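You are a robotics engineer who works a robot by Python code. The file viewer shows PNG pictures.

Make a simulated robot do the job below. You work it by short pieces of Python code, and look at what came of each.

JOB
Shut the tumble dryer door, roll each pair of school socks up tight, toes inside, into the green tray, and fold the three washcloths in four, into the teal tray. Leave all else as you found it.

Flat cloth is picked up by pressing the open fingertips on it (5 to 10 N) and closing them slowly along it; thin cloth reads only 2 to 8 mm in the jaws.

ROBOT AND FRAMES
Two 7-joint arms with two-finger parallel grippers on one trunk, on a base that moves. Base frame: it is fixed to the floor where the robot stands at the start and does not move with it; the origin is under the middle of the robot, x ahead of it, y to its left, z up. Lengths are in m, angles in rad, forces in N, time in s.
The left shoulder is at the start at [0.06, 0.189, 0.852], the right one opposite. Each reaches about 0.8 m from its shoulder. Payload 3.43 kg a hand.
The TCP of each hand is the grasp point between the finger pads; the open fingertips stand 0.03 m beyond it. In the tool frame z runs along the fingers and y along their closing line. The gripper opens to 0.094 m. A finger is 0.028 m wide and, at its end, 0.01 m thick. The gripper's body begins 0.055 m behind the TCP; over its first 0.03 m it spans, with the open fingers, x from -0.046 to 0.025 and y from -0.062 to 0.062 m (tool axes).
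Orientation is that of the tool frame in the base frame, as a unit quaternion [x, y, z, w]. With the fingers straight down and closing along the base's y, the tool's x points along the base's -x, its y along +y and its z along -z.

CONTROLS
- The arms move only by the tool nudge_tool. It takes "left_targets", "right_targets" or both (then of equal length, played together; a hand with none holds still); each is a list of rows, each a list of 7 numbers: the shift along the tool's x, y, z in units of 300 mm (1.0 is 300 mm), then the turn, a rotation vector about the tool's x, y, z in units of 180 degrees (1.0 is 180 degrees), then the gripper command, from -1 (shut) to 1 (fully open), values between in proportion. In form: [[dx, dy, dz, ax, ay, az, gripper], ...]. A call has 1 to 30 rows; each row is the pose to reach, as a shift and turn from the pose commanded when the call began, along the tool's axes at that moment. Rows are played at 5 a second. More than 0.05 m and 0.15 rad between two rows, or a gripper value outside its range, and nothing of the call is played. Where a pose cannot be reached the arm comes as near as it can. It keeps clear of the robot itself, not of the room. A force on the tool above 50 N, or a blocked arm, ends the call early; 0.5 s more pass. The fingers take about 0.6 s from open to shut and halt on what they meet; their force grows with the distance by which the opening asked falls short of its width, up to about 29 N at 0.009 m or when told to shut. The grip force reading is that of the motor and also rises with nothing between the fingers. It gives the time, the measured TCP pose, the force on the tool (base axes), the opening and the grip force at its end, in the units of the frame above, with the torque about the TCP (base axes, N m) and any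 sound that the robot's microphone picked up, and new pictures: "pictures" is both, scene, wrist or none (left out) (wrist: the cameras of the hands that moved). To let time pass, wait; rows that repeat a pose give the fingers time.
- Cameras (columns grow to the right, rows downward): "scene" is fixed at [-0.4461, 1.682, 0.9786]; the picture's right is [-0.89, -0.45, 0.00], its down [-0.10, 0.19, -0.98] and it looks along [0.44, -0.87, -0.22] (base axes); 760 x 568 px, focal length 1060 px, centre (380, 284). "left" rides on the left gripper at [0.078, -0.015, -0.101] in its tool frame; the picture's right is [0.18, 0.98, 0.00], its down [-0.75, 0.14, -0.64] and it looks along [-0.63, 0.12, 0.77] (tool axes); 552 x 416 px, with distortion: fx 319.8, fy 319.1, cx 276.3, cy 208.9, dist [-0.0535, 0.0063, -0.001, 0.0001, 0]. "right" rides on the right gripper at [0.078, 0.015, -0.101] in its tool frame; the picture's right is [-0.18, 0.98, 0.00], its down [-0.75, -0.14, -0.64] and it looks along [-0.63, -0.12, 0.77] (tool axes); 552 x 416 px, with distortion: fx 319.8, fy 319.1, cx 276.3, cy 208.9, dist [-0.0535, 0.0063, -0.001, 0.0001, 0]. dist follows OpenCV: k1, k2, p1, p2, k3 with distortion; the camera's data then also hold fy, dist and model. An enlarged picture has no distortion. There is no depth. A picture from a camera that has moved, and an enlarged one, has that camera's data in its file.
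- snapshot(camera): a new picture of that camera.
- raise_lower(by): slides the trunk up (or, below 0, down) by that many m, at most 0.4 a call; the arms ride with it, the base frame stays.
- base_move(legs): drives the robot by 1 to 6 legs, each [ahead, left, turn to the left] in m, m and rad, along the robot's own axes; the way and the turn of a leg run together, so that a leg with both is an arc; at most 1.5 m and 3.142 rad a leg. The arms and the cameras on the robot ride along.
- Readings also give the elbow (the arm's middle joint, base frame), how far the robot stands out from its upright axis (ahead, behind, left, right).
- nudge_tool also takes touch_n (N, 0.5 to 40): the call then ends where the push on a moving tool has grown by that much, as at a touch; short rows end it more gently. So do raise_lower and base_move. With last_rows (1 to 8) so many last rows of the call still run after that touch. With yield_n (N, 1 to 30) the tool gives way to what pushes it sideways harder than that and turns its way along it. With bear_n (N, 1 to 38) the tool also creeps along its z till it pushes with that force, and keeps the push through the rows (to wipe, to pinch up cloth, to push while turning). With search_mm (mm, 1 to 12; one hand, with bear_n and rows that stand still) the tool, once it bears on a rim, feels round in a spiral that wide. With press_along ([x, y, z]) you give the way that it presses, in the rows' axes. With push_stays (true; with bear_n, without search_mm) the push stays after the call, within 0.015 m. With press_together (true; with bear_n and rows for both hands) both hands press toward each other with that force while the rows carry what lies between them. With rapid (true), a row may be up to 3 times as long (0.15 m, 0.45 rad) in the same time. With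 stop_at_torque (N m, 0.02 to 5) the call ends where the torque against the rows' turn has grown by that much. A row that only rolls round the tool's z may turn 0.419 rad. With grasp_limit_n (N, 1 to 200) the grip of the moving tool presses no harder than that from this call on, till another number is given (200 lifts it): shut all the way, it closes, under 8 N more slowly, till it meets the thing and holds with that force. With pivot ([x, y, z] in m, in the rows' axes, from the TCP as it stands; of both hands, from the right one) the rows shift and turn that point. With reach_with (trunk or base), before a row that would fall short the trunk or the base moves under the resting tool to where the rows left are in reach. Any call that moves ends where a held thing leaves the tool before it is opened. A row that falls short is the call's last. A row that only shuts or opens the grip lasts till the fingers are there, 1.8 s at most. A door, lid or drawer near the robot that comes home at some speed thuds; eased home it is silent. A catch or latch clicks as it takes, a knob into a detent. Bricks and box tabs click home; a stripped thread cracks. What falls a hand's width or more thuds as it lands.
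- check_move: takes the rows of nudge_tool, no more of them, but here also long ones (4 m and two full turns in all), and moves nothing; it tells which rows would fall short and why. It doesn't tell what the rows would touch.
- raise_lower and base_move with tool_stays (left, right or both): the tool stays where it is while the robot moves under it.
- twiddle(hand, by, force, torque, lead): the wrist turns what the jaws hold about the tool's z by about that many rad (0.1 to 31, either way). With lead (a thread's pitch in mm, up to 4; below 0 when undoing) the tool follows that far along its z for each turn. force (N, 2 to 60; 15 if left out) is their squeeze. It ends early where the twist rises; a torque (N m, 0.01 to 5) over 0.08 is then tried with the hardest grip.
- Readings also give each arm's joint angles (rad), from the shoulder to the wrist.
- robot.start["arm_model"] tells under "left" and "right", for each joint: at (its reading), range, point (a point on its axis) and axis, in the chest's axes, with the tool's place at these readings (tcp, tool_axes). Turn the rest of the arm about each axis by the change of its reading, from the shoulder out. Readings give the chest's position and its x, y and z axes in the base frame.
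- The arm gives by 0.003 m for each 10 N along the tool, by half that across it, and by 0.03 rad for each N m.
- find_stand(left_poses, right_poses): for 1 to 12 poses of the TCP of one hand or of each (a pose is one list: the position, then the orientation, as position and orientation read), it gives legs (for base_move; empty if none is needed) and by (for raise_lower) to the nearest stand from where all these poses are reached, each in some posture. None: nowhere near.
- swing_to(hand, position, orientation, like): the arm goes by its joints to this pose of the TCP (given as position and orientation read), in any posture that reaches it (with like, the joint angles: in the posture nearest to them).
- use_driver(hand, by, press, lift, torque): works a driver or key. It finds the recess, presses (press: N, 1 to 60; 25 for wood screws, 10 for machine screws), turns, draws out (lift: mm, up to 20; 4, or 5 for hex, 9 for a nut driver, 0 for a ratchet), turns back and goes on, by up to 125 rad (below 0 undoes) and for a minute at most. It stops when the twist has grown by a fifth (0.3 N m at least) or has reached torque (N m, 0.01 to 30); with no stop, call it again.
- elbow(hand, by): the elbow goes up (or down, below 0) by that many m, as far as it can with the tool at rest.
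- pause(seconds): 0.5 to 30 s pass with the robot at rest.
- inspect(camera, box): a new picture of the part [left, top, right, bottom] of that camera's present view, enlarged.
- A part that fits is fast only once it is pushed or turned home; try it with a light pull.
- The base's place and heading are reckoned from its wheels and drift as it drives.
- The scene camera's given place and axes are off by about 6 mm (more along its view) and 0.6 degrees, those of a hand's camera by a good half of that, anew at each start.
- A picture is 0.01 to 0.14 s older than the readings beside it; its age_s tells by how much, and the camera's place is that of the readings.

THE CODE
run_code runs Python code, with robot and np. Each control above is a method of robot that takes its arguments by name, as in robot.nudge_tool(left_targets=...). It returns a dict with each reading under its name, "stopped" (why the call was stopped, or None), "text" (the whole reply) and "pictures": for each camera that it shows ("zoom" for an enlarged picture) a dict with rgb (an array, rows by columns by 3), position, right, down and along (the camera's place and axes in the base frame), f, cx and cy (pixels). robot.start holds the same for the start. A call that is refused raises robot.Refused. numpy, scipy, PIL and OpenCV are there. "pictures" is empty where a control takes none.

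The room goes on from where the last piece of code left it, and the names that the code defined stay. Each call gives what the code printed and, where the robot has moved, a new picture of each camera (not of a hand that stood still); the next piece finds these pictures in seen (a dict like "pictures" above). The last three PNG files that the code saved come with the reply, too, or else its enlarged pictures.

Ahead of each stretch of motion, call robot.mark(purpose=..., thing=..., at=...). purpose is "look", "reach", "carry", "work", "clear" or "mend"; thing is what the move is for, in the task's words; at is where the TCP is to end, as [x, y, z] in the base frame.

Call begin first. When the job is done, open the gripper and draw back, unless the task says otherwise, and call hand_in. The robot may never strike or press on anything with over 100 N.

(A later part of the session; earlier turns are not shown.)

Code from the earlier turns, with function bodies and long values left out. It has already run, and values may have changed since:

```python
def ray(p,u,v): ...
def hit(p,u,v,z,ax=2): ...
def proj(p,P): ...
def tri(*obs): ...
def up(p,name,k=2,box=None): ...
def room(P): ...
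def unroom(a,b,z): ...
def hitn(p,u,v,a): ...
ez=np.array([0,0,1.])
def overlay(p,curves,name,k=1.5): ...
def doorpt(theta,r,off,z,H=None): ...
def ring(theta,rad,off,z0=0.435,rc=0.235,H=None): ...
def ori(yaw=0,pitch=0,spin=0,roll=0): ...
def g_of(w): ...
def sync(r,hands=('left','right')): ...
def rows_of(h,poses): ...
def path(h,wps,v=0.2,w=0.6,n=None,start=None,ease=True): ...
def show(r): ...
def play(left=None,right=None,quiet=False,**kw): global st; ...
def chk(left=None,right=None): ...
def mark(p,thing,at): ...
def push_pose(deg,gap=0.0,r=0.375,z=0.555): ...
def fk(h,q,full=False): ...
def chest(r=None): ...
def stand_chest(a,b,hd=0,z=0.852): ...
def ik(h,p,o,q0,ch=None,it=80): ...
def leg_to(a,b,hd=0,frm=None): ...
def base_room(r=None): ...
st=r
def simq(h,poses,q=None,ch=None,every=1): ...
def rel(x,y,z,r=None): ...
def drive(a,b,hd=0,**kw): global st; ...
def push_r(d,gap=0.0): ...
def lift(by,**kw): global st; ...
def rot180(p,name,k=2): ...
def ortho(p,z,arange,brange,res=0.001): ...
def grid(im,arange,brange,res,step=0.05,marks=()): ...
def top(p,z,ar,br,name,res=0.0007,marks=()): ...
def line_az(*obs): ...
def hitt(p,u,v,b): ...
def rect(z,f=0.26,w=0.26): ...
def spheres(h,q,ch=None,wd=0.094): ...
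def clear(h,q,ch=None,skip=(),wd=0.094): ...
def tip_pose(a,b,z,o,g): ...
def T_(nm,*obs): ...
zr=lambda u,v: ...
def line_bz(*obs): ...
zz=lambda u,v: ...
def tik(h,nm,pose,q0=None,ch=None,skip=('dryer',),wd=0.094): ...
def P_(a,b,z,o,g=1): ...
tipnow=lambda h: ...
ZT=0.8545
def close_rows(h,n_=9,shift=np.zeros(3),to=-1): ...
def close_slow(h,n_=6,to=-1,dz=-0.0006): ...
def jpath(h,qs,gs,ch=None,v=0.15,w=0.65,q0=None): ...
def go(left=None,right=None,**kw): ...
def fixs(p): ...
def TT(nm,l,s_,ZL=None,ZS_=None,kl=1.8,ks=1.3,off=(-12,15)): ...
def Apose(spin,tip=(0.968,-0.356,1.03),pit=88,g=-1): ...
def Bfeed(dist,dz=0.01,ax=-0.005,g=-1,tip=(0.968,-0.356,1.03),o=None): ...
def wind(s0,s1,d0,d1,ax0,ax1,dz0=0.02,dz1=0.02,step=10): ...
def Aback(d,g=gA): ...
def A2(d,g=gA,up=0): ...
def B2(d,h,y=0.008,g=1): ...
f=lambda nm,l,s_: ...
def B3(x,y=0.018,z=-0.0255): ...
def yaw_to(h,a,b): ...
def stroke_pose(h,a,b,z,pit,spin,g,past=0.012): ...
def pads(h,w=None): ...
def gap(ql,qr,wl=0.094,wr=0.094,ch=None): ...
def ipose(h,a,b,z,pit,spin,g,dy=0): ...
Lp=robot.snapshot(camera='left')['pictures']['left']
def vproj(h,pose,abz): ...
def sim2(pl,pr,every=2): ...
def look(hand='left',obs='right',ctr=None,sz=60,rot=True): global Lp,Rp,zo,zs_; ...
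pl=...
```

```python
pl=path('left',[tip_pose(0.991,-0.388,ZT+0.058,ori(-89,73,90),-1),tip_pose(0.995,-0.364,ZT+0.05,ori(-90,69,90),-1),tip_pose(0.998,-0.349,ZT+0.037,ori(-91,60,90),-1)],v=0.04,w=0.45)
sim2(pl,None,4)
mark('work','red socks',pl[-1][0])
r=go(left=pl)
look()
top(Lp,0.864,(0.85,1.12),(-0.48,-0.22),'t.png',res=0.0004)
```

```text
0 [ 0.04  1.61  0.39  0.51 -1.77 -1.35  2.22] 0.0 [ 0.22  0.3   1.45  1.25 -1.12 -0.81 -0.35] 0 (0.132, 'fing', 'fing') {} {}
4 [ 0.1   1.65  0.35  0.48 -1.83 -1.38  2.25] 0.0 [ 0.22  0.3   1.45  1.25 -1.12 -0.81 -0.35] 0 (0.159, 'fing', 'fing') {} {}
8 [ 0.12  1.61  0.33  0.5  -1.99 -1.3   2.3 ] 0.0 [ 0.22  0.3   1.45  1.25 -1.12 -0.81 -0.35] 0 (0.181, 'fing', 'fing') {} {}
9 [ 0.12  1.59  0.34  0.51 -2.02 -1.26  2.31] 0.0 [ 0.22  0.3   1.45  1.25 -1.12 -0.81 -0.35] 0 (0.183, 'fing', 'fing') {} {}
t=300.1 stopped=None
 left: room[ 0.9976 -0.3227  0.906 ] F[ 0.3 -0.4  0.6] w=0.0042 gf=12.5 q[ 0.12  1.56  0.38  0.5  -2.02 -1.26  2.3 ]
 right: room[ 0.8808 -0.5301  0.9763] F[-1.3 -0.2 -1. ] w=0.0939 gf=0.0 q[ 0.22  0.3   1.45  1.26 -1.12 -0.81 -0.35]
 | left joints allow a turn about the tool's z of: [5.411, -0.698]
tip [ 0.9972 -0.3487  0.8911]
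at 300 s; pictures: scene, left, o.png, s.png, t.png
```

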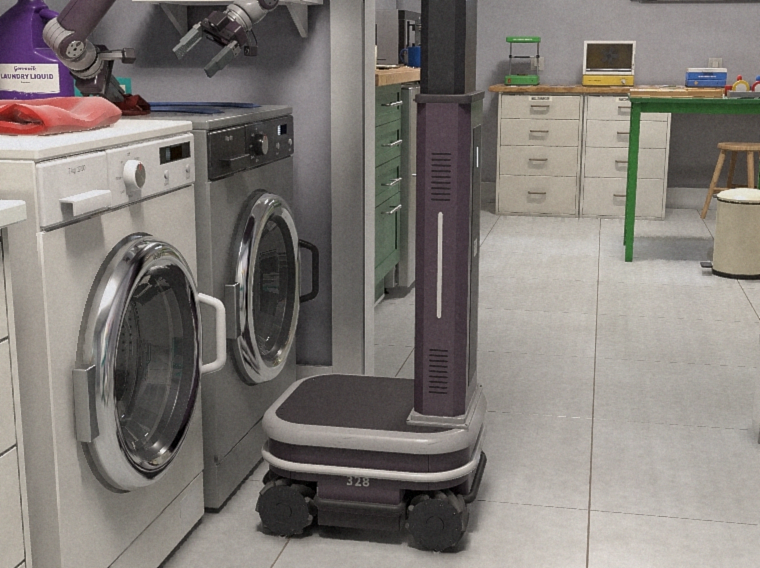

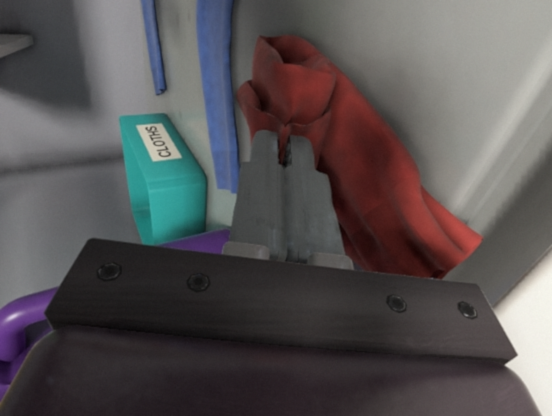

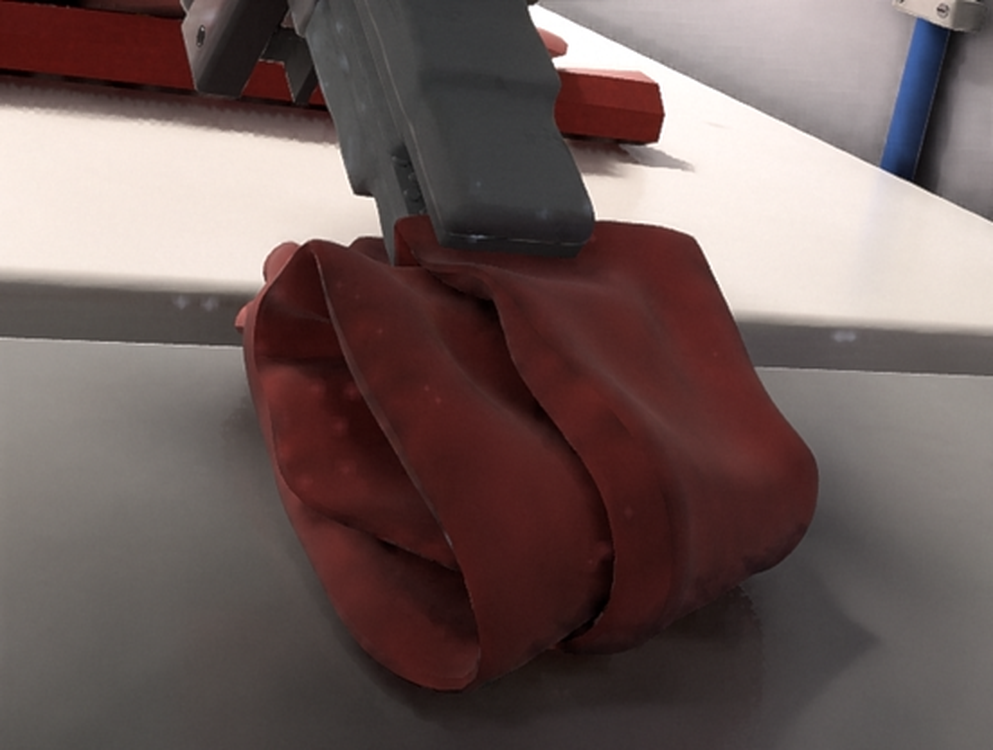

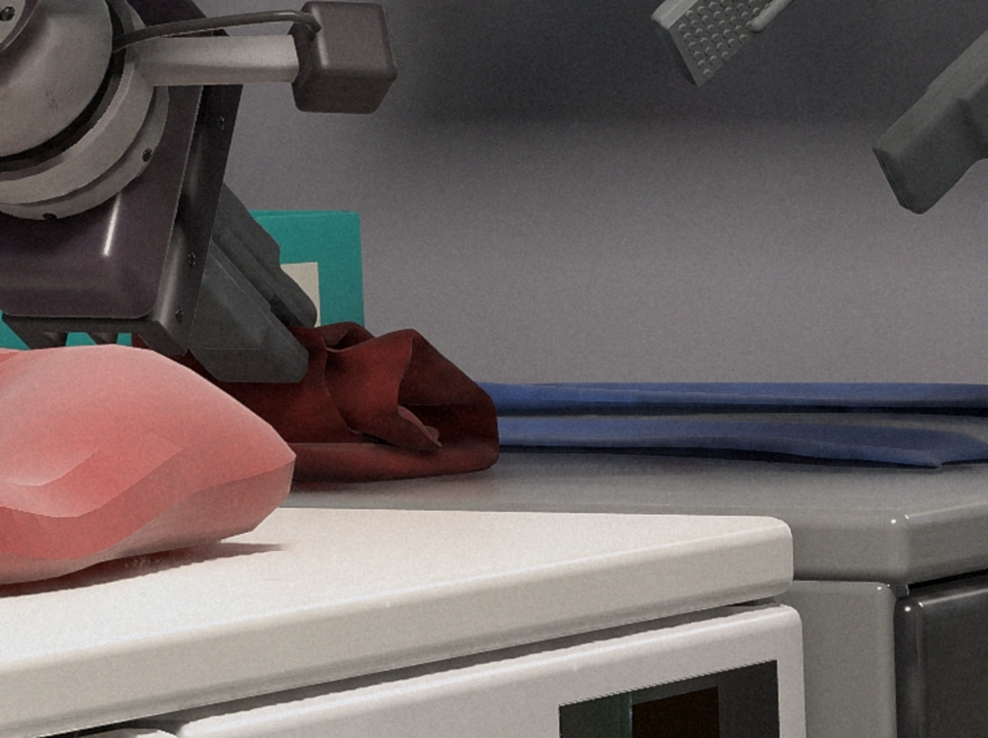

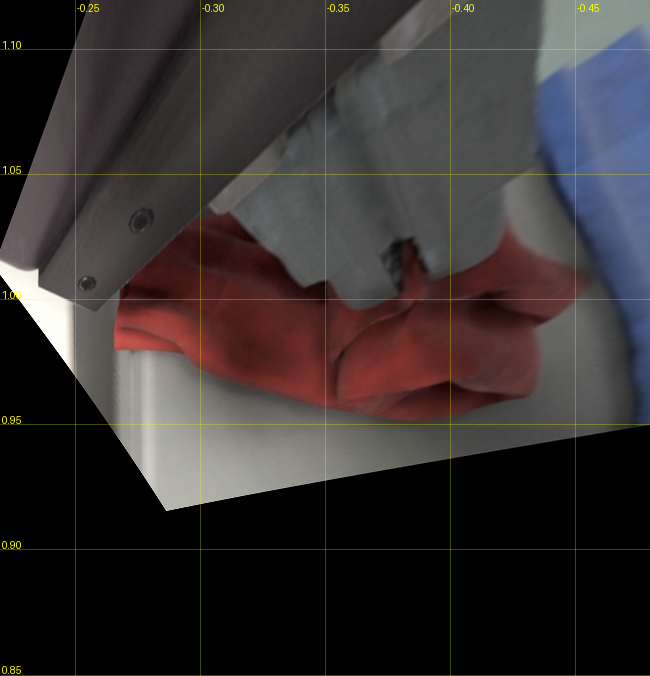

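```python
pl=path('left',[tip_pose(0.998,-0.347,ZT+0.028,ori(-91,56,90),-1)],v=0.03,w=0.4)
def release_rows(last,back=0.022,op=0.018):
    p,o,_=last;yv=o.apply([0,1,0]);yv=yv*np.sign(yv[2]);zv=o.apply([0,0,1]);hv=zv*[1,1,0];hv/=np.linalg.norm(hv)
    p1=p+yv*0.003
    return [(p+yv*0.002,o,g_of(op-0.006)),(p1,o,g_of(op)),(p1,o,g_of(op))],p1,hv
rr,p1,hv=release_rows(pl[-1]);pl+=rr;o=pl[-1][1]
pl+=path('left',[(p1-hv*0.02+ez*0.004,o,g_of(0.018)),(p1-hv*0.028+ez*0.03,ori(-88,50,90),g_of(0.03))],v=0.05,start=pl[-1])
sim2(pl,None,4)
mark('clear','red socks',pl[-1][0])
r=go(left=pl)
look(ctr=(1.0,-0.37))
top(Lp,0.872,(0.85,1.12),(-0.48,-0.22),'t.png',res=0.0004)
```

```text
0 [ 0.11  1.57  0.37  0.5  -2.04 -1.23  2.32] 0.0 [ 0.22  0.3   1.45  1.26 -1.12 -0.81 -0.35] 0 (0.183, 'fing', 'fing') {} {}
4 [ 0.1   1.53  0.39  0.51 -2.06 -1.2   2.33] 0.0 [ 0.22  0.3   1.45  1.26 -1.12 -0.81 -0.35] 0 (0.181, 'fing', 'fing') {} {}
8 [ 0.14  1.42  0.46  0.59 -2.1  -1.16  2.32] 0.0 [ 0.22  0.3   1.45  1.26 -1.12 -0.81 -0.35] 0 (0.201, 'fing', 'fing') {} {}
10 [ 0.14  1.28  0.53  0.68 -2.11 -1.09  2.32] 0.0 [ 0.22  0.3   1.45  1.26 -1.12 -0.81 -0.35] 0 (0.199, 'fing', 'fing') {} {}
t=302.9 stopped=None
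 left: room[ 0.9971 -0.2953  0.9319] F[ 0.1 -0.6  0.6] w=0.0303 gf=0.0 q[ 0.14  1.26  0.54  0.71 -2.1  -1.08  2.31]
 right: room[ 0.8809 -0.5302  0.9763] F[-1.3 -0.3 -0.9] w=0.0939 gf=0.0 q[ 0.22  0.3   1.45  1.26 -1.12 -0.81 -0.35]
 | left joints allow a turn about the tool's z of: [5.411, -0.698]
tip [ 0.998  -0.3182  0.9126]
at 303 s; pictures: scene, left, o.png, s.png, t.png
```

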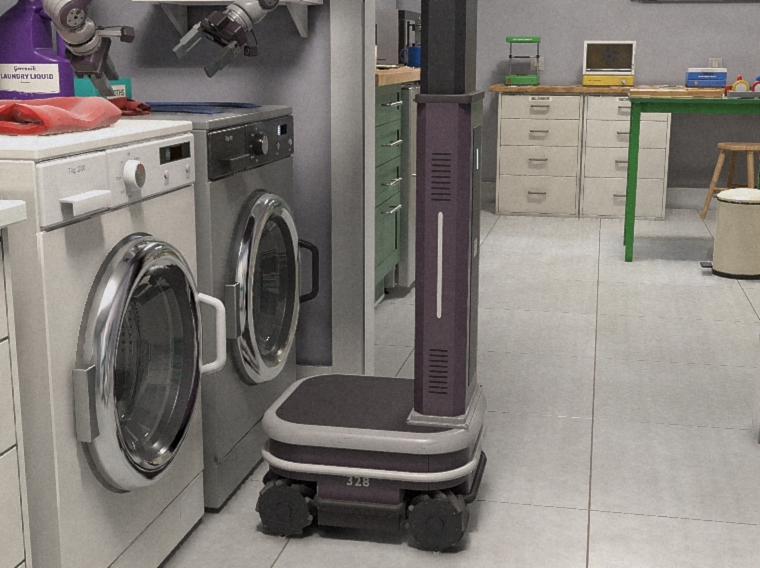

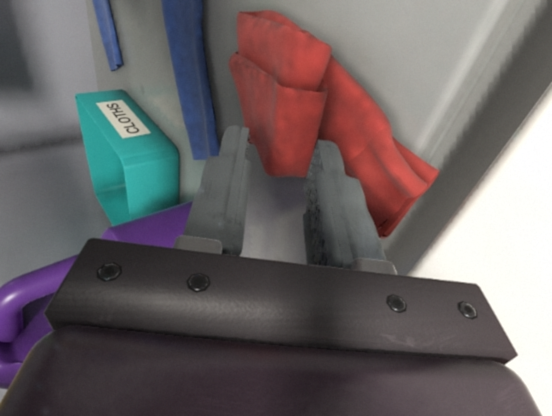

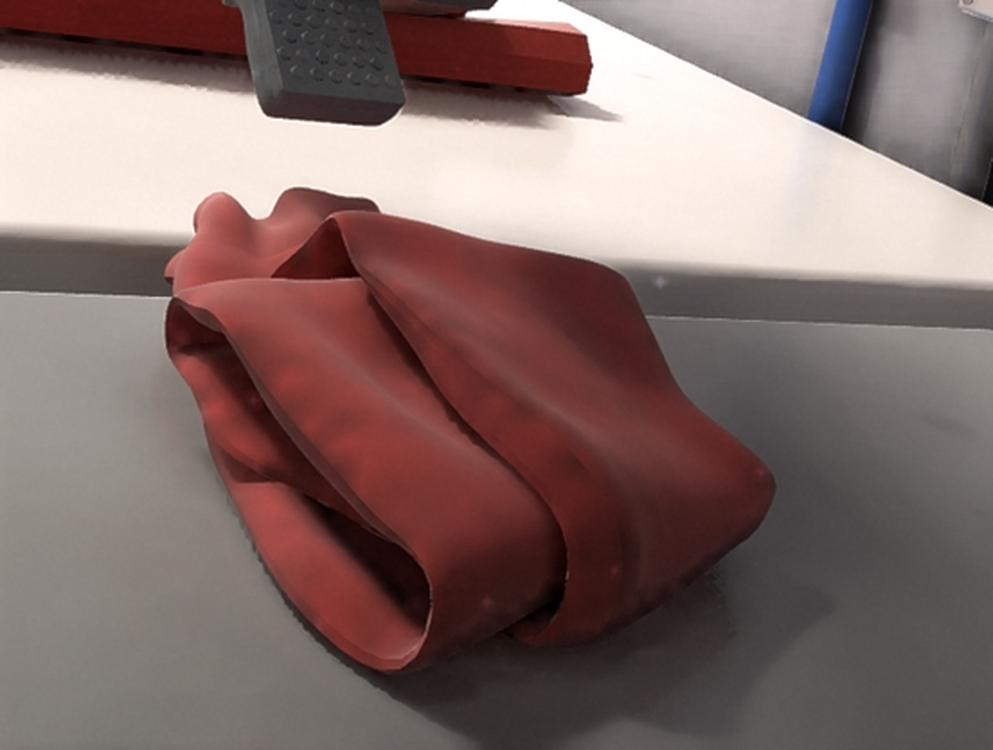

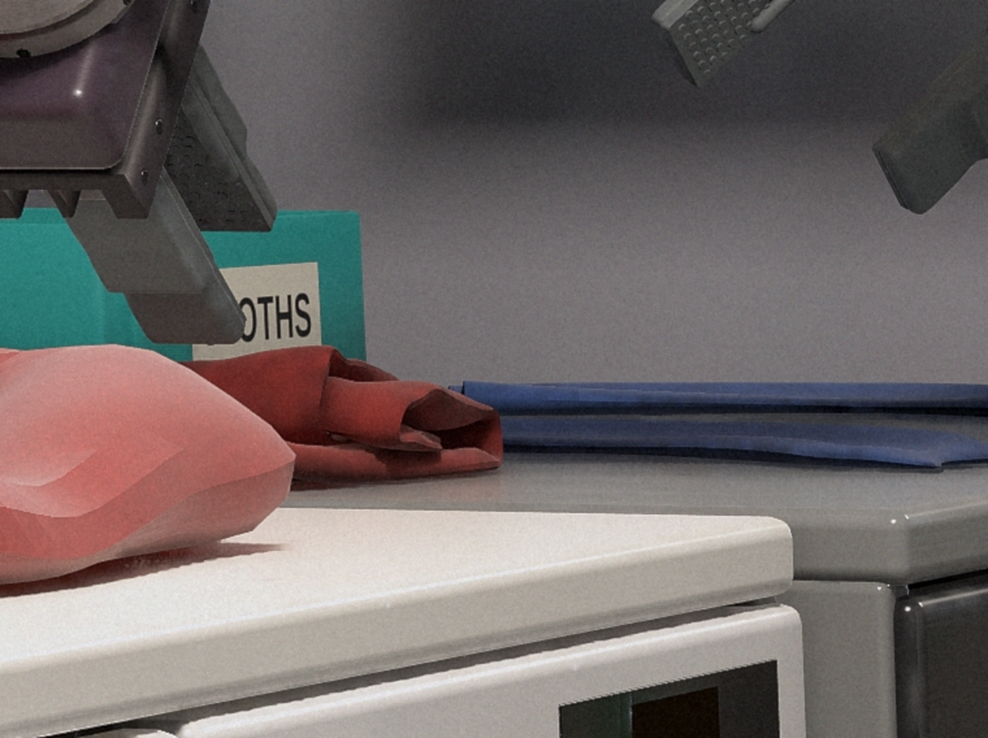

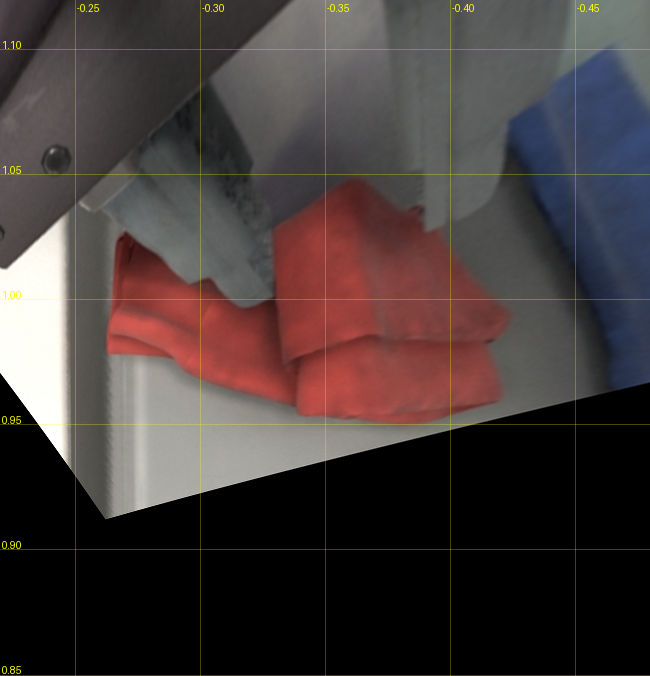

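```python
oB=ori(-96,17,180)
print(room(oB.apply([1,0,0])),room(oB.apply([0,1,0])),room(oB.apply([0,0,1])))
for q0 in ([-0.0+0.4,0.6,1.0,1.3,-0.6,0.6,-1.0],[0.4,0.6,1.0,1.3,0.6,0.6,-2.0]):
    q=tik('right','B2 toe',tip_pose(0.85,-0.76,ZT+0.004,oB,0),np.array(q0),wd=0.05)
    tik('right','B2 hover',tip_pose(0.85,-0.745,ZT+0.05,oB,0),q,wd=0.05)
for pose in [P_(0.93,-0.30,1.04,ori(-62,58,148)),P_(0.92,-0.31,1.05,ori(-65,55,145)),P_(0.93,-0.30,1.05,ori(-70,62,140))]:
    tik('left','obs',pose)
    print([vproj('left',pose,x) for x in [(0.82,-0.47,0.86),(1.1,-0.47,0.86),(0.97,-0.55,0.86),(0.82,-0.74,0.86),(1.1,-0.74,0.86)]])
```

```text
[-0.1    -0.9511  0.2924] [-0.9945  0.1045  0.    ] [-0.0306 -0.2908 -0.9563]
B2 toe [ 0.3   0.73  1.08  1.04 -0.9   0.37 -0.91] 0.0 {'shelf': (0.023, 'wrist')}
B2 hover [ 0.26  0.56  1.07  1.19 -0.83  0.4  -0.94] 0.0002 {'shelf': (0.017, 'cam')}
B2 toe [ 0.3   0.71  1.11  1.01 -0.88  0.38 -0.93] 0.0001 {'shelf': (0.023, 'wrist')}
B2 hover [ 0.26  0.54  1.1   1.16 -0.81  0.41 -0.96] 0.0002 {'shelf': (0.017, 'cam')}
obs [ 0.17  0.55  0.91  1.44 -1.42 -0.95  2.87] 0.0 {}
[array([502., 101., 362.]), array([232.,  86., 417.]), array([354.,  29., 415.]), array([ 535., -125.,  557.]), array([289., -85., 595.])]
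obs [ 0.14  0.49  0.91  1.47 -1.48 -0.91  2.87] 0.0001 {}
[array([478.,  88., 362.]), array([216.,  96., 424.]), array([329.,  28., 416.]), array([ 495., -147.,  550.]), array([255., -85., 593.])]
obs [ 0.21  0.62  0.86  1.36 -1.6  -1.06  2.79] 0.0 {}
[array([490.,  80., 369.]), array([233., 130., 429.]), array([333.,  53., 427.]), array([ 464., -116.,  568.]), array([254., -26., 609.])]
at 303 s; pictures: none, as the robot has not moved
```

```python
g=g_of(0.046)
pl=path('left',[P_(0.965,-0.295,0.99,ori(-80,55,112),0.3),P_(0.93,-0.29,1.05,ori(-70,62,138),1)],v=0.12,w=0.6)
pr=path('right',[ipose('right',0.885,-0.59,0.965,42,80,0.6),ipose('right',0.865,-0.665,0.945,14,98,0.2),tip_pose(0.852,-0.748,ZT+0.045,oB,g)],v=0.14,w=0.65)
sim2(pl,pr,2);chk(left=pl,right=pr)
```

```text
0 [ 0.14  1.22  0.56  0.74 -2.07 -1.08  2.34] 0.0 [ 0.2   0.21  1.5   1.29 -1.02 -0.75 -0.44] 0.0 (0.204, 'fing', 'fing') {} {}
2 [ 0.15  1.09  0.64  0.87 -1.99 -1.06  2.4 ] 0.0 [ 0.14  0.04  1.61  1.31 -0.78 -0.62 -0.66] 0.0 (0.219, 'fing', 'fing') {} {}
4 [ 0.17  0.93  0.72  1.02 -1.88 -1.03  2.49] 0.0 [ 0.07 -0.06  1.66  1.37 -0.31 -0.56 -1.1 ] 0.0 (0.245, 'fing', 'body') {} {}
6 [ 0.2   0.8   0.77  1.17 -1.78 -1.05  2.6 ] 0.0 [ 0.08 -0.05  1.58  1.42 -0.07 -0.41 -1.41] 0.0 (0.258, 'up1', 'up1') {} {}
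8 [ 0.22  0.7   0.81  1.28 -1.69 -1.06  2.69] 0.0 [ 0.2   0.15  1.31  1.42 -0.31 -0.07 -1.35] 0.0 (0.258, 'up1', 'up1') {} {'shelf': (0.015, 'cam')}
10 [ 0.23  0.63  0.84  1.37 -1.62 -1.07  2.76] 0.0 [ 0.24  0.23  1.35  1.18 -0.46  0.23 -1.27] 0.0 (0.258, 'up1', 'up1') {} {'shelf': (0.001, 'cam')}
12 [ 0.23  0.63  0.84  1.37 -1.62 -1.07  2.76] 0.0 [ 0.26  0.37  1.37  0.97 -0.62  0.41 -1.16] 0.0 (0.258, 'up1', 'up1') {} {'shelf': (0.013, 'cam')}
13 [ 0.23  0.63  0.84  1.37 -1.62 -1.07  2.76] 0.0 [ 0.27  0.46  1.35  0.89 -0.67  0.48 -1.13] 0.0 (0.258, 'up1', 'up1') {} {'shelf': (0.022, 'cam')}
every row is in reach
at 303 s; pictures: scene
```

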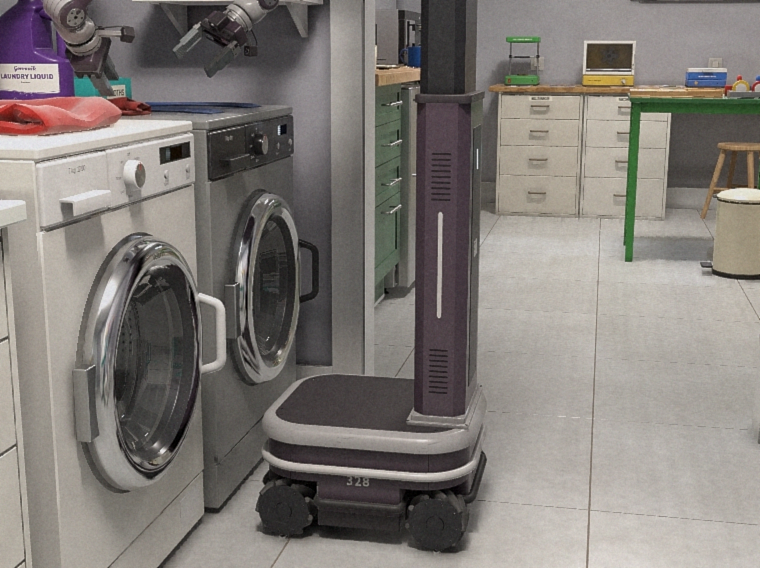

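```python
pr=path('right',[ipose('right',0.885,-0.58,0.925,42,80,0.6),ipose('right',0.865,-0.655,0.897,14,98,0.2),tip_pose(0.852,-0.748,ZT+0.032,oB,g)],v=0.14,w=0.65)
sim2(pl,pr,2)
mark('reach','blue socks',pr[-1][0])
r=go(left=pl,right=pr)
Lp=robot.snapshot(camera='left')['pictures']['left'];Rp=robot.snapshot(camera='right')['pictures']['right']
top(Rp,0.860,(0.77,0.99),(-0.85,-0.65),'t2.png',res=0.0003)
top(Lp,0.860,(0.77,1.17),(-0.62,-0.25),'t.png',res=0.0005)
```

```text
0 [ 0.14  1.22  0.56  0.74 -2.07 -1.08  2.34] 0.0 [ 0.19  0.24  1.5   1.26 -1.01 -0.75 -0.45] 0.0 (0.202, 'fing', 'fing') {} {}
2 [ 0.15  1.09  0.64  0.87 -1.99 -1.06  2.4 ] 0.0 [ 0.13  0.13  1.63  1.23 -0.75 -0.64 -0.69] 0.0 (0.215, 'fing', 'fing') {} {}
4 [ 0.17  0.93  0.72  1.02 -1.88 -1.03  2.49] 0.0 [ 0.05  0.12  1.66  1.27 -0.28 -0.63 -1.14] 0.0 (0.235, 'fing', 'body') {} {}
6 [ 0.2   0.8   0.77  1.17 -1.78 -1.05  2.6 ] 0.0 [ 0.05  0.17  1.59  1.28 -0.05 -0.51 -1.43] 0.0 (0.254, 'fing', 'body') {} {}
8 [ 0.22  0.7   0.81  1.28 -1.69 -1.06  2.69] 0.0 [ 0.17  0.28  1.43  1.22 -0.17 -0.13 -1.49] 0.0 (0.258, 'up1', 'up1') {} {}
10 [ 0.23  0.63  0.84  1.37 -1.62 -1.07  2.76] 0.0 [ 0.22  0.27  1.6   0.86 -0.4   0.26 -1.33] 0.0 (0.258, 'up1', 'up1') {} {'shelf': (0.042, 'cam')}
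12 [ 0.23  0.63  0.84  1.37 -1.62 -1.07  2.76] 0.0 [ 0.25  0.39  1.56  0.71 -0.55  0.46 -1.23] 0.0 (0.258, 'up1', 'up1') {} {'shelf': (0.036, 'wrist')}
13 [ 0.23  0.63  0.84  1.37 -1.62 -1.07  2.76] 0.0 [ 0.27  0.46  1.52  0.66 -0.6   0.54 -1.21] 0.0 (0.258, 'up1', 'up1') {} {'shelf': (0.026, 'wrist')}
t=306.2 stopped=None
 left: room[ 0.9283 -0.2895  1.05  ] F[ 0.2 -0.4  0.8] w=0.0939 gf=0.0 q[ 0.24  0.61  0.86  1.37 -1.62 -1.07  2.75]
 right: room[ 0.8535 -0.7396  0.9106] F[ 0.1 -0.2  0.8] w=0.0459 gf=0.2 q[ 0.27  0.5   1.42  0.76 -0.63  0.5  -1.18]
 | left joints allow a turn about the tool's z of: [6.109, -0.349] | right joints allow a turn about the tool's z of: [4.189, -2.618]
at 306 s; pictures: scene, right, left, t2.png, t.png
```

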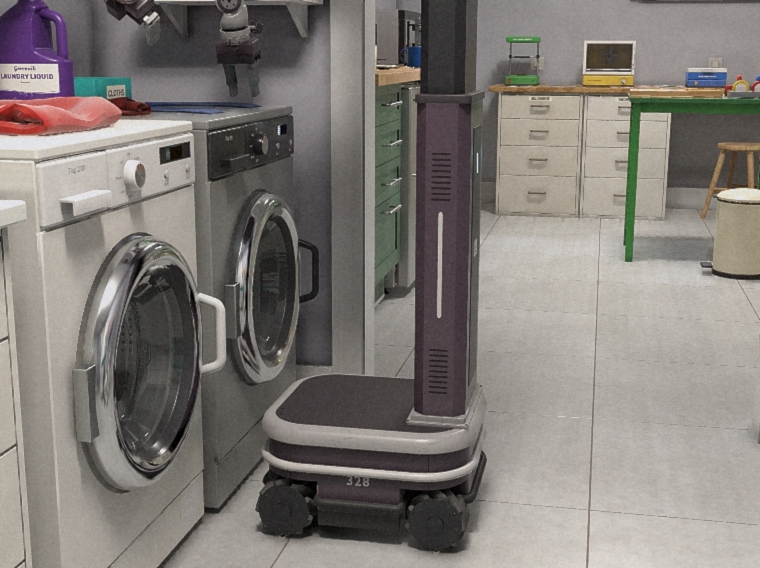

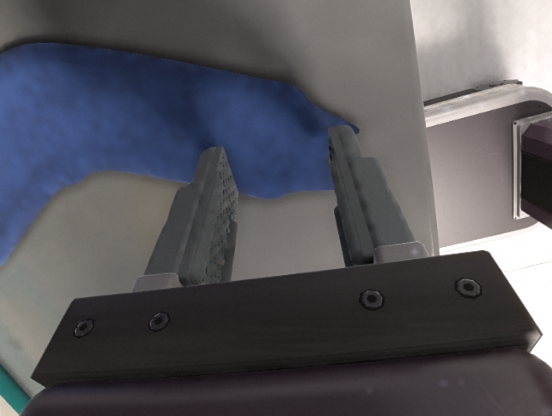

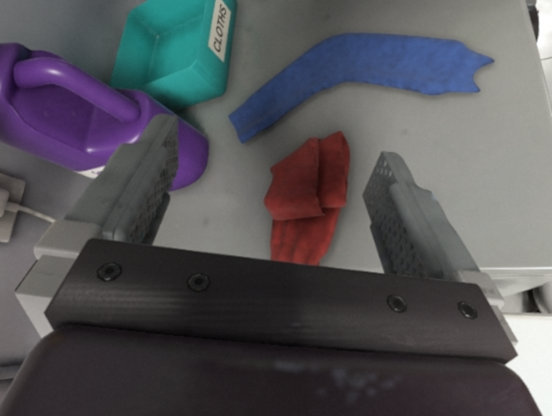

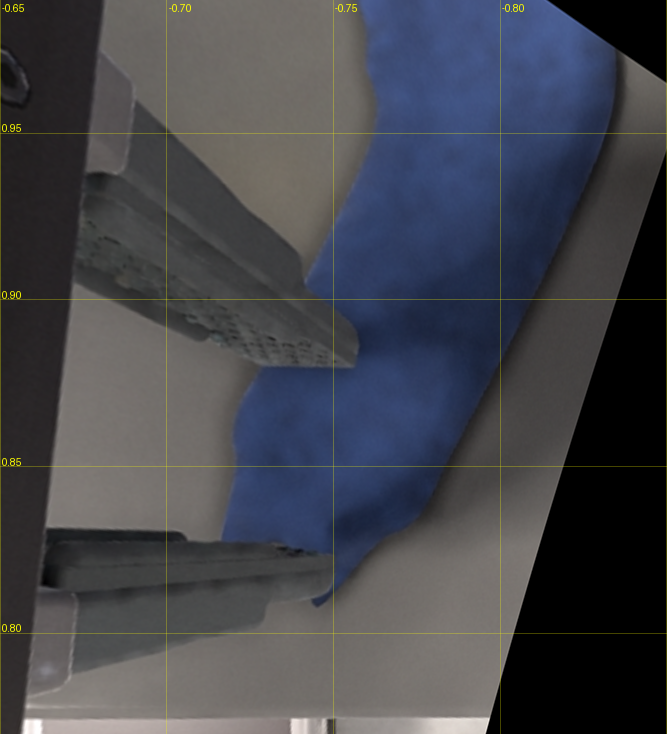

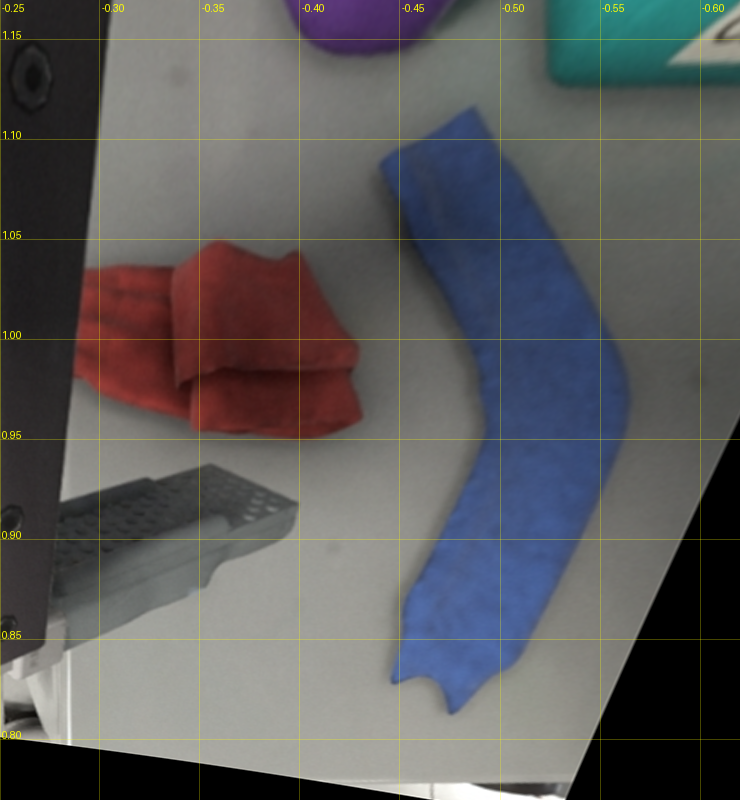

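```python
e=tip_pose(0.857,-0.760,ZT+0.016,oB,g)
mark('reach','blue socks',e[0]-ez*0.012)
play(right=path('right',[e],v=0.07),quiet=True)
r=play(right=path('right',[tip_pose(0.857,-0.760,ZT-0.002,oB,g)],v=0.025,ease=False),touch_n=4)
print(tipnow('right'))
r=play(right=close_slow('right',5,-1,0),bear_n=6,grasp_limit_n=14)
Rp=robot.snapshot(camera='right')['pictures']['right'];up(Rp,'r.png',1.8)
```

```text
t=308.3 stopped=stopped in row 4 (right hand): the force on the tool changed by as much as was asked; the commanded pose now lies on the row's line, as far along as the tool got
 left: room[ 0.9285 -0.2896  1.0499] F[-0.1 -0.8  0.9] w=0.0939 gf=0.1 q[ 0.24  0.61  0.86  1.37 -1.62 -1.07  2.75]
 right: room[ 0.8588 -0.7522  0.887 ] F[ 0.1 -0.5  1.2] w=0.0459 gf=0.0 q[ 0.3   0.63  1.37  0.69 -0.65  0.49 -1.19]
 | right joints allow a turn about the tool's z of: [4.363, -2.618] | stopped in row 4 (right hand): the force on the tool changed by as much as was asked; the commanded pose now lies on the row's line, as far along as the tool got
[ 0.8576 -0.7607  0.8583]
t=315.8 stopped=None
 left: room[ 0.9281 -0.2891  1.05  ] F[ 0.  -0.6  0.8] w=0.0939 gf=0.0 q[ 0.24  0.61  0.86  1.37 -1.62 -1.07  2.75]
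 right: room[ 0.8589 -0.7519  0.8864] F[0.4 0.  7.7] w=0.0036 gf=15.6 q[ 0.3   0.64  1.37  0.68 -0.65  0.48 -1.18]
 | right joints allow a turn about the tool's z of: [4.363, -2.618]
at 316 s; pictures: scene, right, r.png
```

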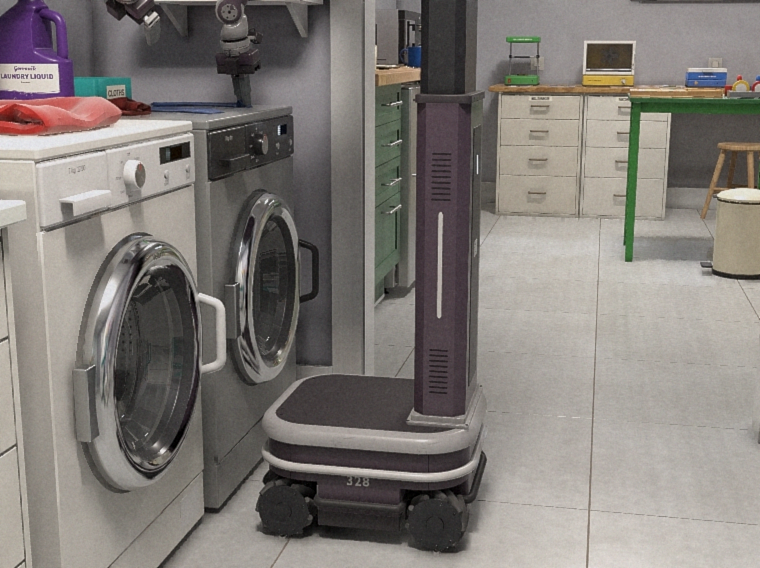

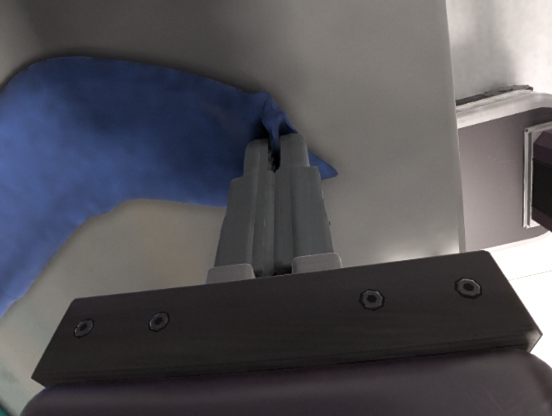

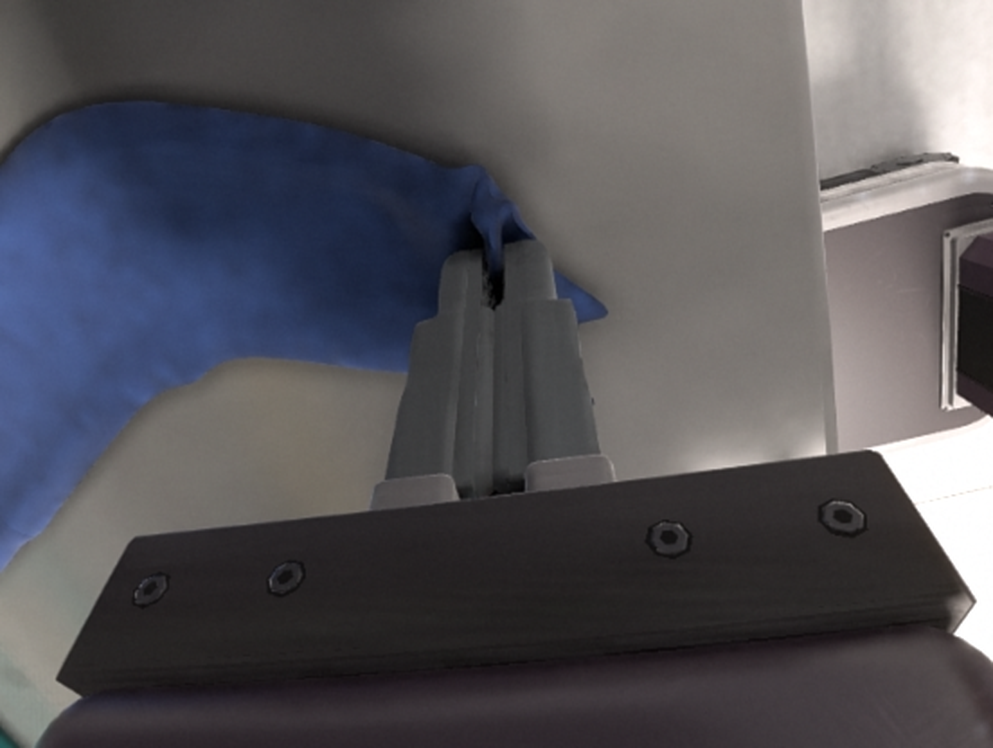

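```python
pr=path('right',[tip_pose(0.868,-0.735,0.878,oB,-1),ipose('right',0.90,-0.64,0.905,6,90,-1),ipose('right',0.97,-0.615,1.03,22,89,-1),ipose('right',1.02,-0.595,1.13,36,87,-1),ipose('right',1.06,-0.52,1.137,45,82,-1)],v=0.15,w=0.6)
sim2(None,pr,2)
mark('carry','blue socks',pr[-1][0])
r=go(right=pr)
Lp=robot.snapshot(camera='left')['pictures']['left'];up(Lp,'l.png',2)
z1=robot.inspect(camera='scene',box=[40,0,240,130])['pictures']['zoom'];up(z1,'z1.png',1.3)
```

```text
0 [ 0.24  0.61  0.86  1.37 -1.62 -1.07  2.75] 0 [ 0.26  0.6   1.37  0.7  -0.63  0.51 -1.17] 0.0 (0.258, 'up1', 'up1') {} {'shelf': (0.031, 'wrist')}
2 [ 0.24  0.61  0.86  1.37 -1.62 -1.07  2.75] 0 [ 0.2   0.52  1.36  0.78 -0.49  0.48 -1.22] 0.0 (0.258, 'up1', 'up1') {} {'shelf': (0.04, 'cam')}
4 [ 0.24  0.61  0.86  1.37 -1.62 -1.07  2.75] 0 [ 0.15  0.47  1.32  0.89 -0.19  0.39 -1.41] 0.0 (0.258, 'up1', 'up1') {} {'shelf': (0.045, 'cam')}
6 [ 0.24  0.61  0.86  1.37 -1.62 -1.07  2.75] 0 [ 0.12  0.35  1.33  0.97  0.    0.32 -1.56] 0.0 (0.258, 'up1', 'up1') {} {'shelf': (0.039, 'cam')}
8 [ 0.24  0.61  0.86  1.37 -1.62 -1.07  2.75] 0 [ 0.09  0.18  1.32  1.04  0.01  0.3  -1.56] 0.0 (0.258, 'up1', 'up1') {} {'shelf': (0.033, 'cam')}
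10 [ 0.24  0.61  0.86  1.37 -1.62 -1.07  2.75] 0 [ 0.06  0.03  1.3   1.08  0.01  0.29 -1.56] 0.0 (0.258, 'up1', 'up1') {} {'shelf': (0.041, 'cam')}
12 [ 0.24  0.61  0.86  1.37 -1.62 -1.07  2.75] 0 [ 0.04 -0.08  1.27  1.1   0.02  0.28 -1.56] 0.0 (0.258, 'up1', 'up1') {} {}
14 [ 0.24  0.61  0.86  1.37 -1.62 -1.07  2.75] 0 [ 0.   -0.08  1.29  1.07  0.08  0.19 -1.59] 0.0 (0.245, 'fing', 'body') {} {}
16 [ 0.24  0.61  0.86  1.37 -1.62 -1.07  2.75] 0 [-0.07 -0.04  1.29  1.03  0.11  0.11 -1.57] 0.0 (0.21, 'fing', 'body') {} {'rail': (0.038, 'fing')}
17 [ 0.24  0.61  0.86  1.37 -1.62 -1.07  2.75] 0 [-0.11  0.01  1.26  1.03  0.03  0.06 -1.46] 0.0 (0.191, 'fing', 'body') {} {'rail': (0.03, 'fing')}
t=320.5 stopped=None
 left: room[ 0.9284 -0.2891  1.05  ] F[ 0.1 -0.6  0.8] w=0.0939 gf=0.0 q[ 0.24  0.61  0.83  1.4  -1.62 -1.07  2.74]
 right: room[ 1.039  -0.523   1.1544] F[-1.7 -0.4 -0.8] w=0.0036 gf=14.9 q[-0.11  0.    1.26  1.04 -0.01  0.06 -1.42]
 | right joints allow a turn about the tool's z of: [6.283, -4.363]
at 323 s; pictures: scene, right, l.png, z1.png
```

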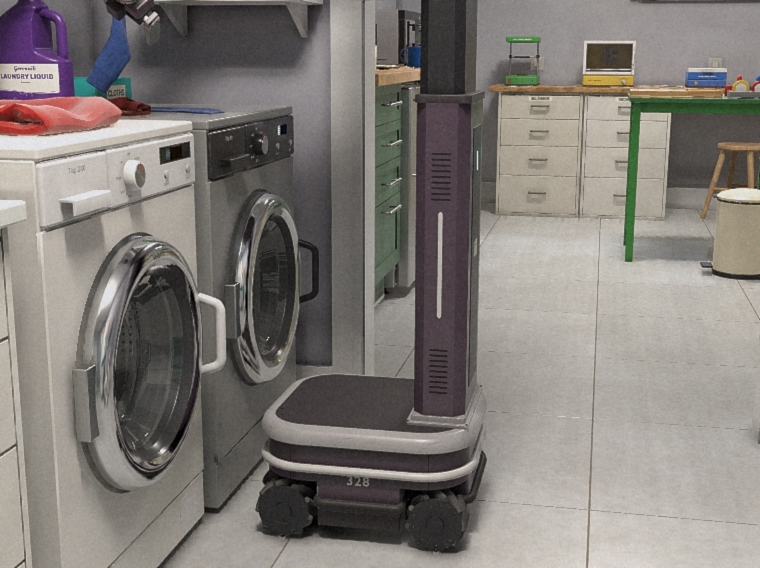

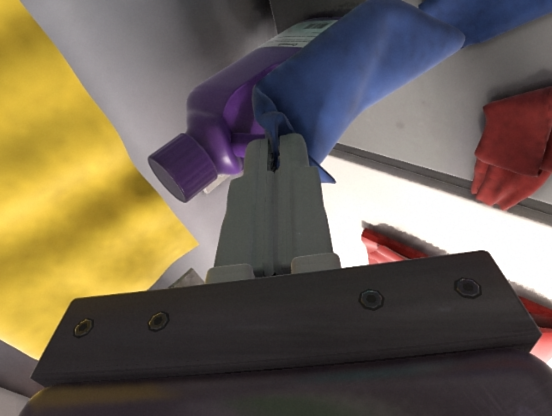

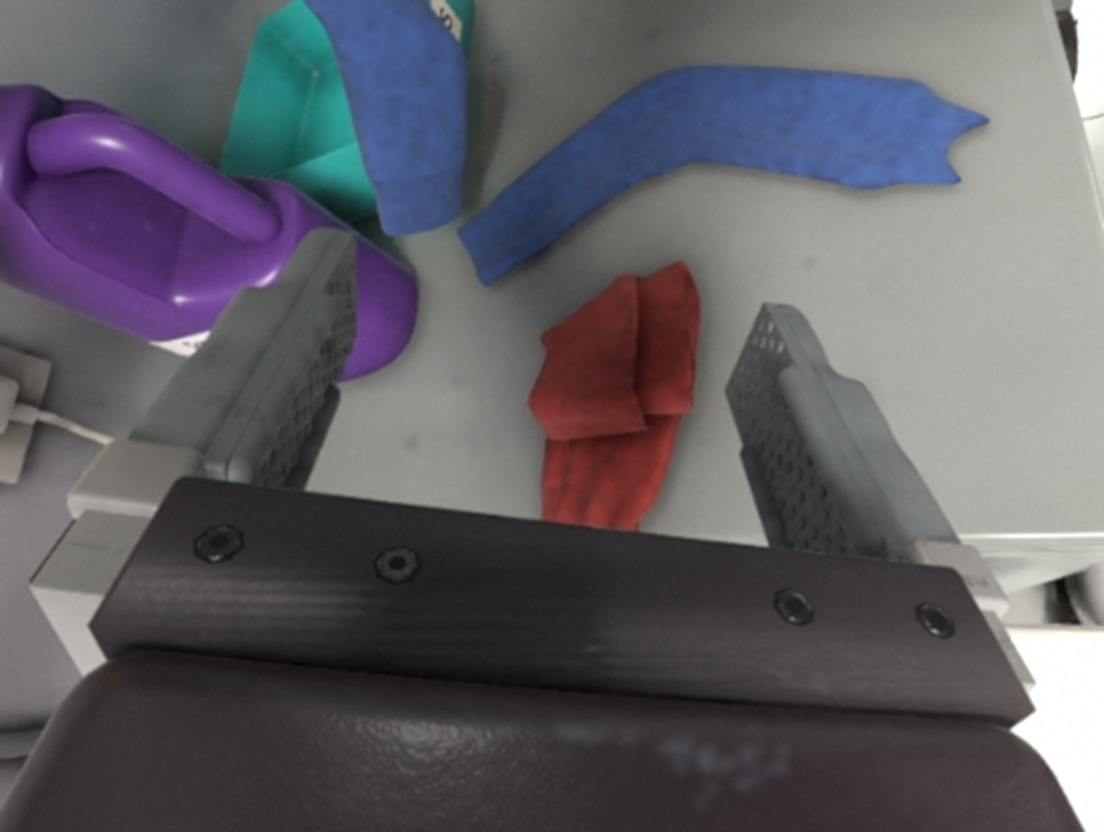

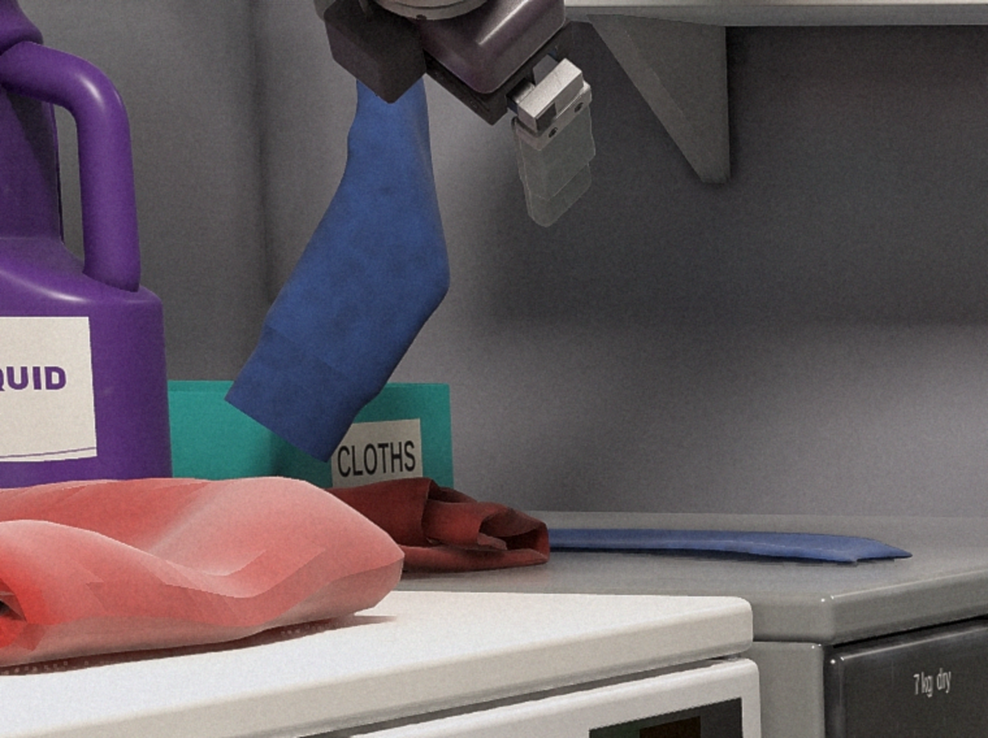

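```python
zs=fixs(z1);Rp=robot.snapshot(camera='right')['pictures']['right']
c1=T_('cuff far/high',(zs,225/1.3,400/1.3),(Lp,385/2,233/2))
c2=T_('cuff near/low',(zs,328/1.3,462/1.3),(Lp,461/2,215/2))
hl=T_('heel',(zs,450/1.3,280/1.3),(Lp,466/2,65/2))
print(tipnow('right'))
print('width dir',np.degrees(np.arctan2(c2[1]-c1[1],c2[0]-c1[0])))
```

```text
cuff far/high [ 1.1145 -0.4462  0.9247] [0.0002 0.0002]
cuff near/low [ 1.0796 -0.4666  0.8981] [0.0029 0.0029]
heel [ 1.0239 -0.4832  0.9771] [0.0022 0.0022]
[ 1.06   -0.5206  1.1331]
width dir -149.53204306657906
at 328 s; pictures: none, as the robot has not moved
```

```python
pr=path('right',[ipose('right',1.09,-0.535,1.122,52,92,-1),ipose('right',1.113,-0.548,1.095,56,90,-1,16),ipose('right',1.095,-0.525,1.068,56,90,-1,16),ipose('right',1.04,-0.492,1.02,52,90,-1,8)],v=0.08,w=0.4)
sim2(None,pr,2)
mark('carry','blue socks',pr[-1][0])
chk(right=pr)
```

```text
0 [ 0.24  0.61  0.83  1.4  -1.62 -1.07  2.74] 0 [-0.1   0.03  1.26  1.01 -0.03  0.03 -1.44] 0.0 (0.192, 'fing', 'body') {} {'rail': (0.024, 'fing')}
2 [ 0.24  0.61  0.83  1.4  -1.62 -1.07  2.74] 0 [-0.09  0.03  1.45  0.78 -0.06 -0.   -1.51] 0.0 (0.196, 'fing', 'body') {} {'rail': (0.011, 'fing')}
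4 [ 0.24  0.61  0.83  1.4  -1.62 -1.07  2.74] 0 [-0.01  0.28  1.07  1.09 -0.6  -0.26 -1.12] 0.0 (0.214, 'fing', 'body') {} {'rail': (-0.004, 'fing')}
6 [ 0.24  0.61  0.83  1.4  -1.62 -1.07  2.74] 0 [ 0.07  0.45  0.93  1.12 -0.88 -0.45 -0.98] 0.0 (0.231, 'fing', 'body') {} {'rail': (-0.01, 'fing')}
8 [ 0.24  0.61  0.83  1.4  -1.62 -1.07  2.74] 0 [ 0.03  0.43  1.03  1.11 -0.78 -0.49 -1.09] 0.0 (0.206, 'fing', 'body') {} {'rail': (0.016, 'fing')}
10 [ 0.24  0.61  0.83  1.4  -1.62 -1.07  2.74] 0 [-0.02  0.39  1.13  1.1  -0.61 -0.47 -1.21] 0.0 (0.184, 'fing', 'body') {} {'rail': (0.043, 'fing')}
12 [ 0.24  0.61  0.83  1.4  -1.62 -1.07  2.74] 0 [-0.06  0.35  1.21  1.1  -0.48 -0.47 -1.3 ] 0.0 (0.168, 'fing', 'body') {} {}
14 [ 0.24  0.61  0.83  1.4  -1.62 -1.07  2.74] 0 [-0.1   0.32  1.27  1.11 -0.37 -0.48 -1.37] 0.0 (0.156, 'fing', 'body') {} {}
every row is in reach
at 329 s; pictures: scene
```

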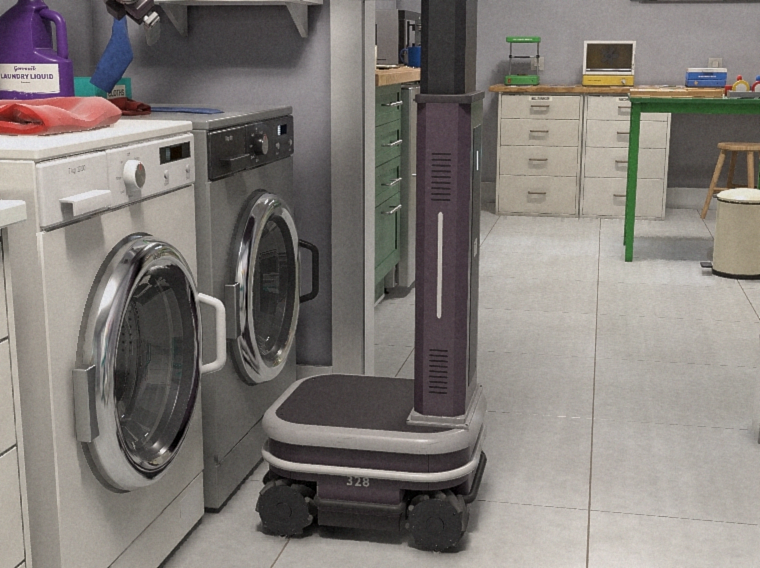

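```python
for k in range(2):
    Lp=robot.snapshot(camera='left')['pictures']['left'];up(Lp,'l.png',2)
    z1=robot.inspect(camera='scene',box=[40,0,240,130])['pictures']['zoom'];up(z1,'z1.png' if k else 'z0.png',1.3)
q=np.array(st['right_joint angles'])
for x in pr[::2]:
    q,e=ik('right',x[0],x[1],q);print(clear('right',q,None,('dryer',),0.004),end=' ')
```

```text
{} {'rail': (0.04, 'fing')} {'rail': (0.024, 'fing')} {'rail': (0.029, 'fing')} {} {} {} {}
at 333 s; pictures: z0.png, l.png, z1.png
```

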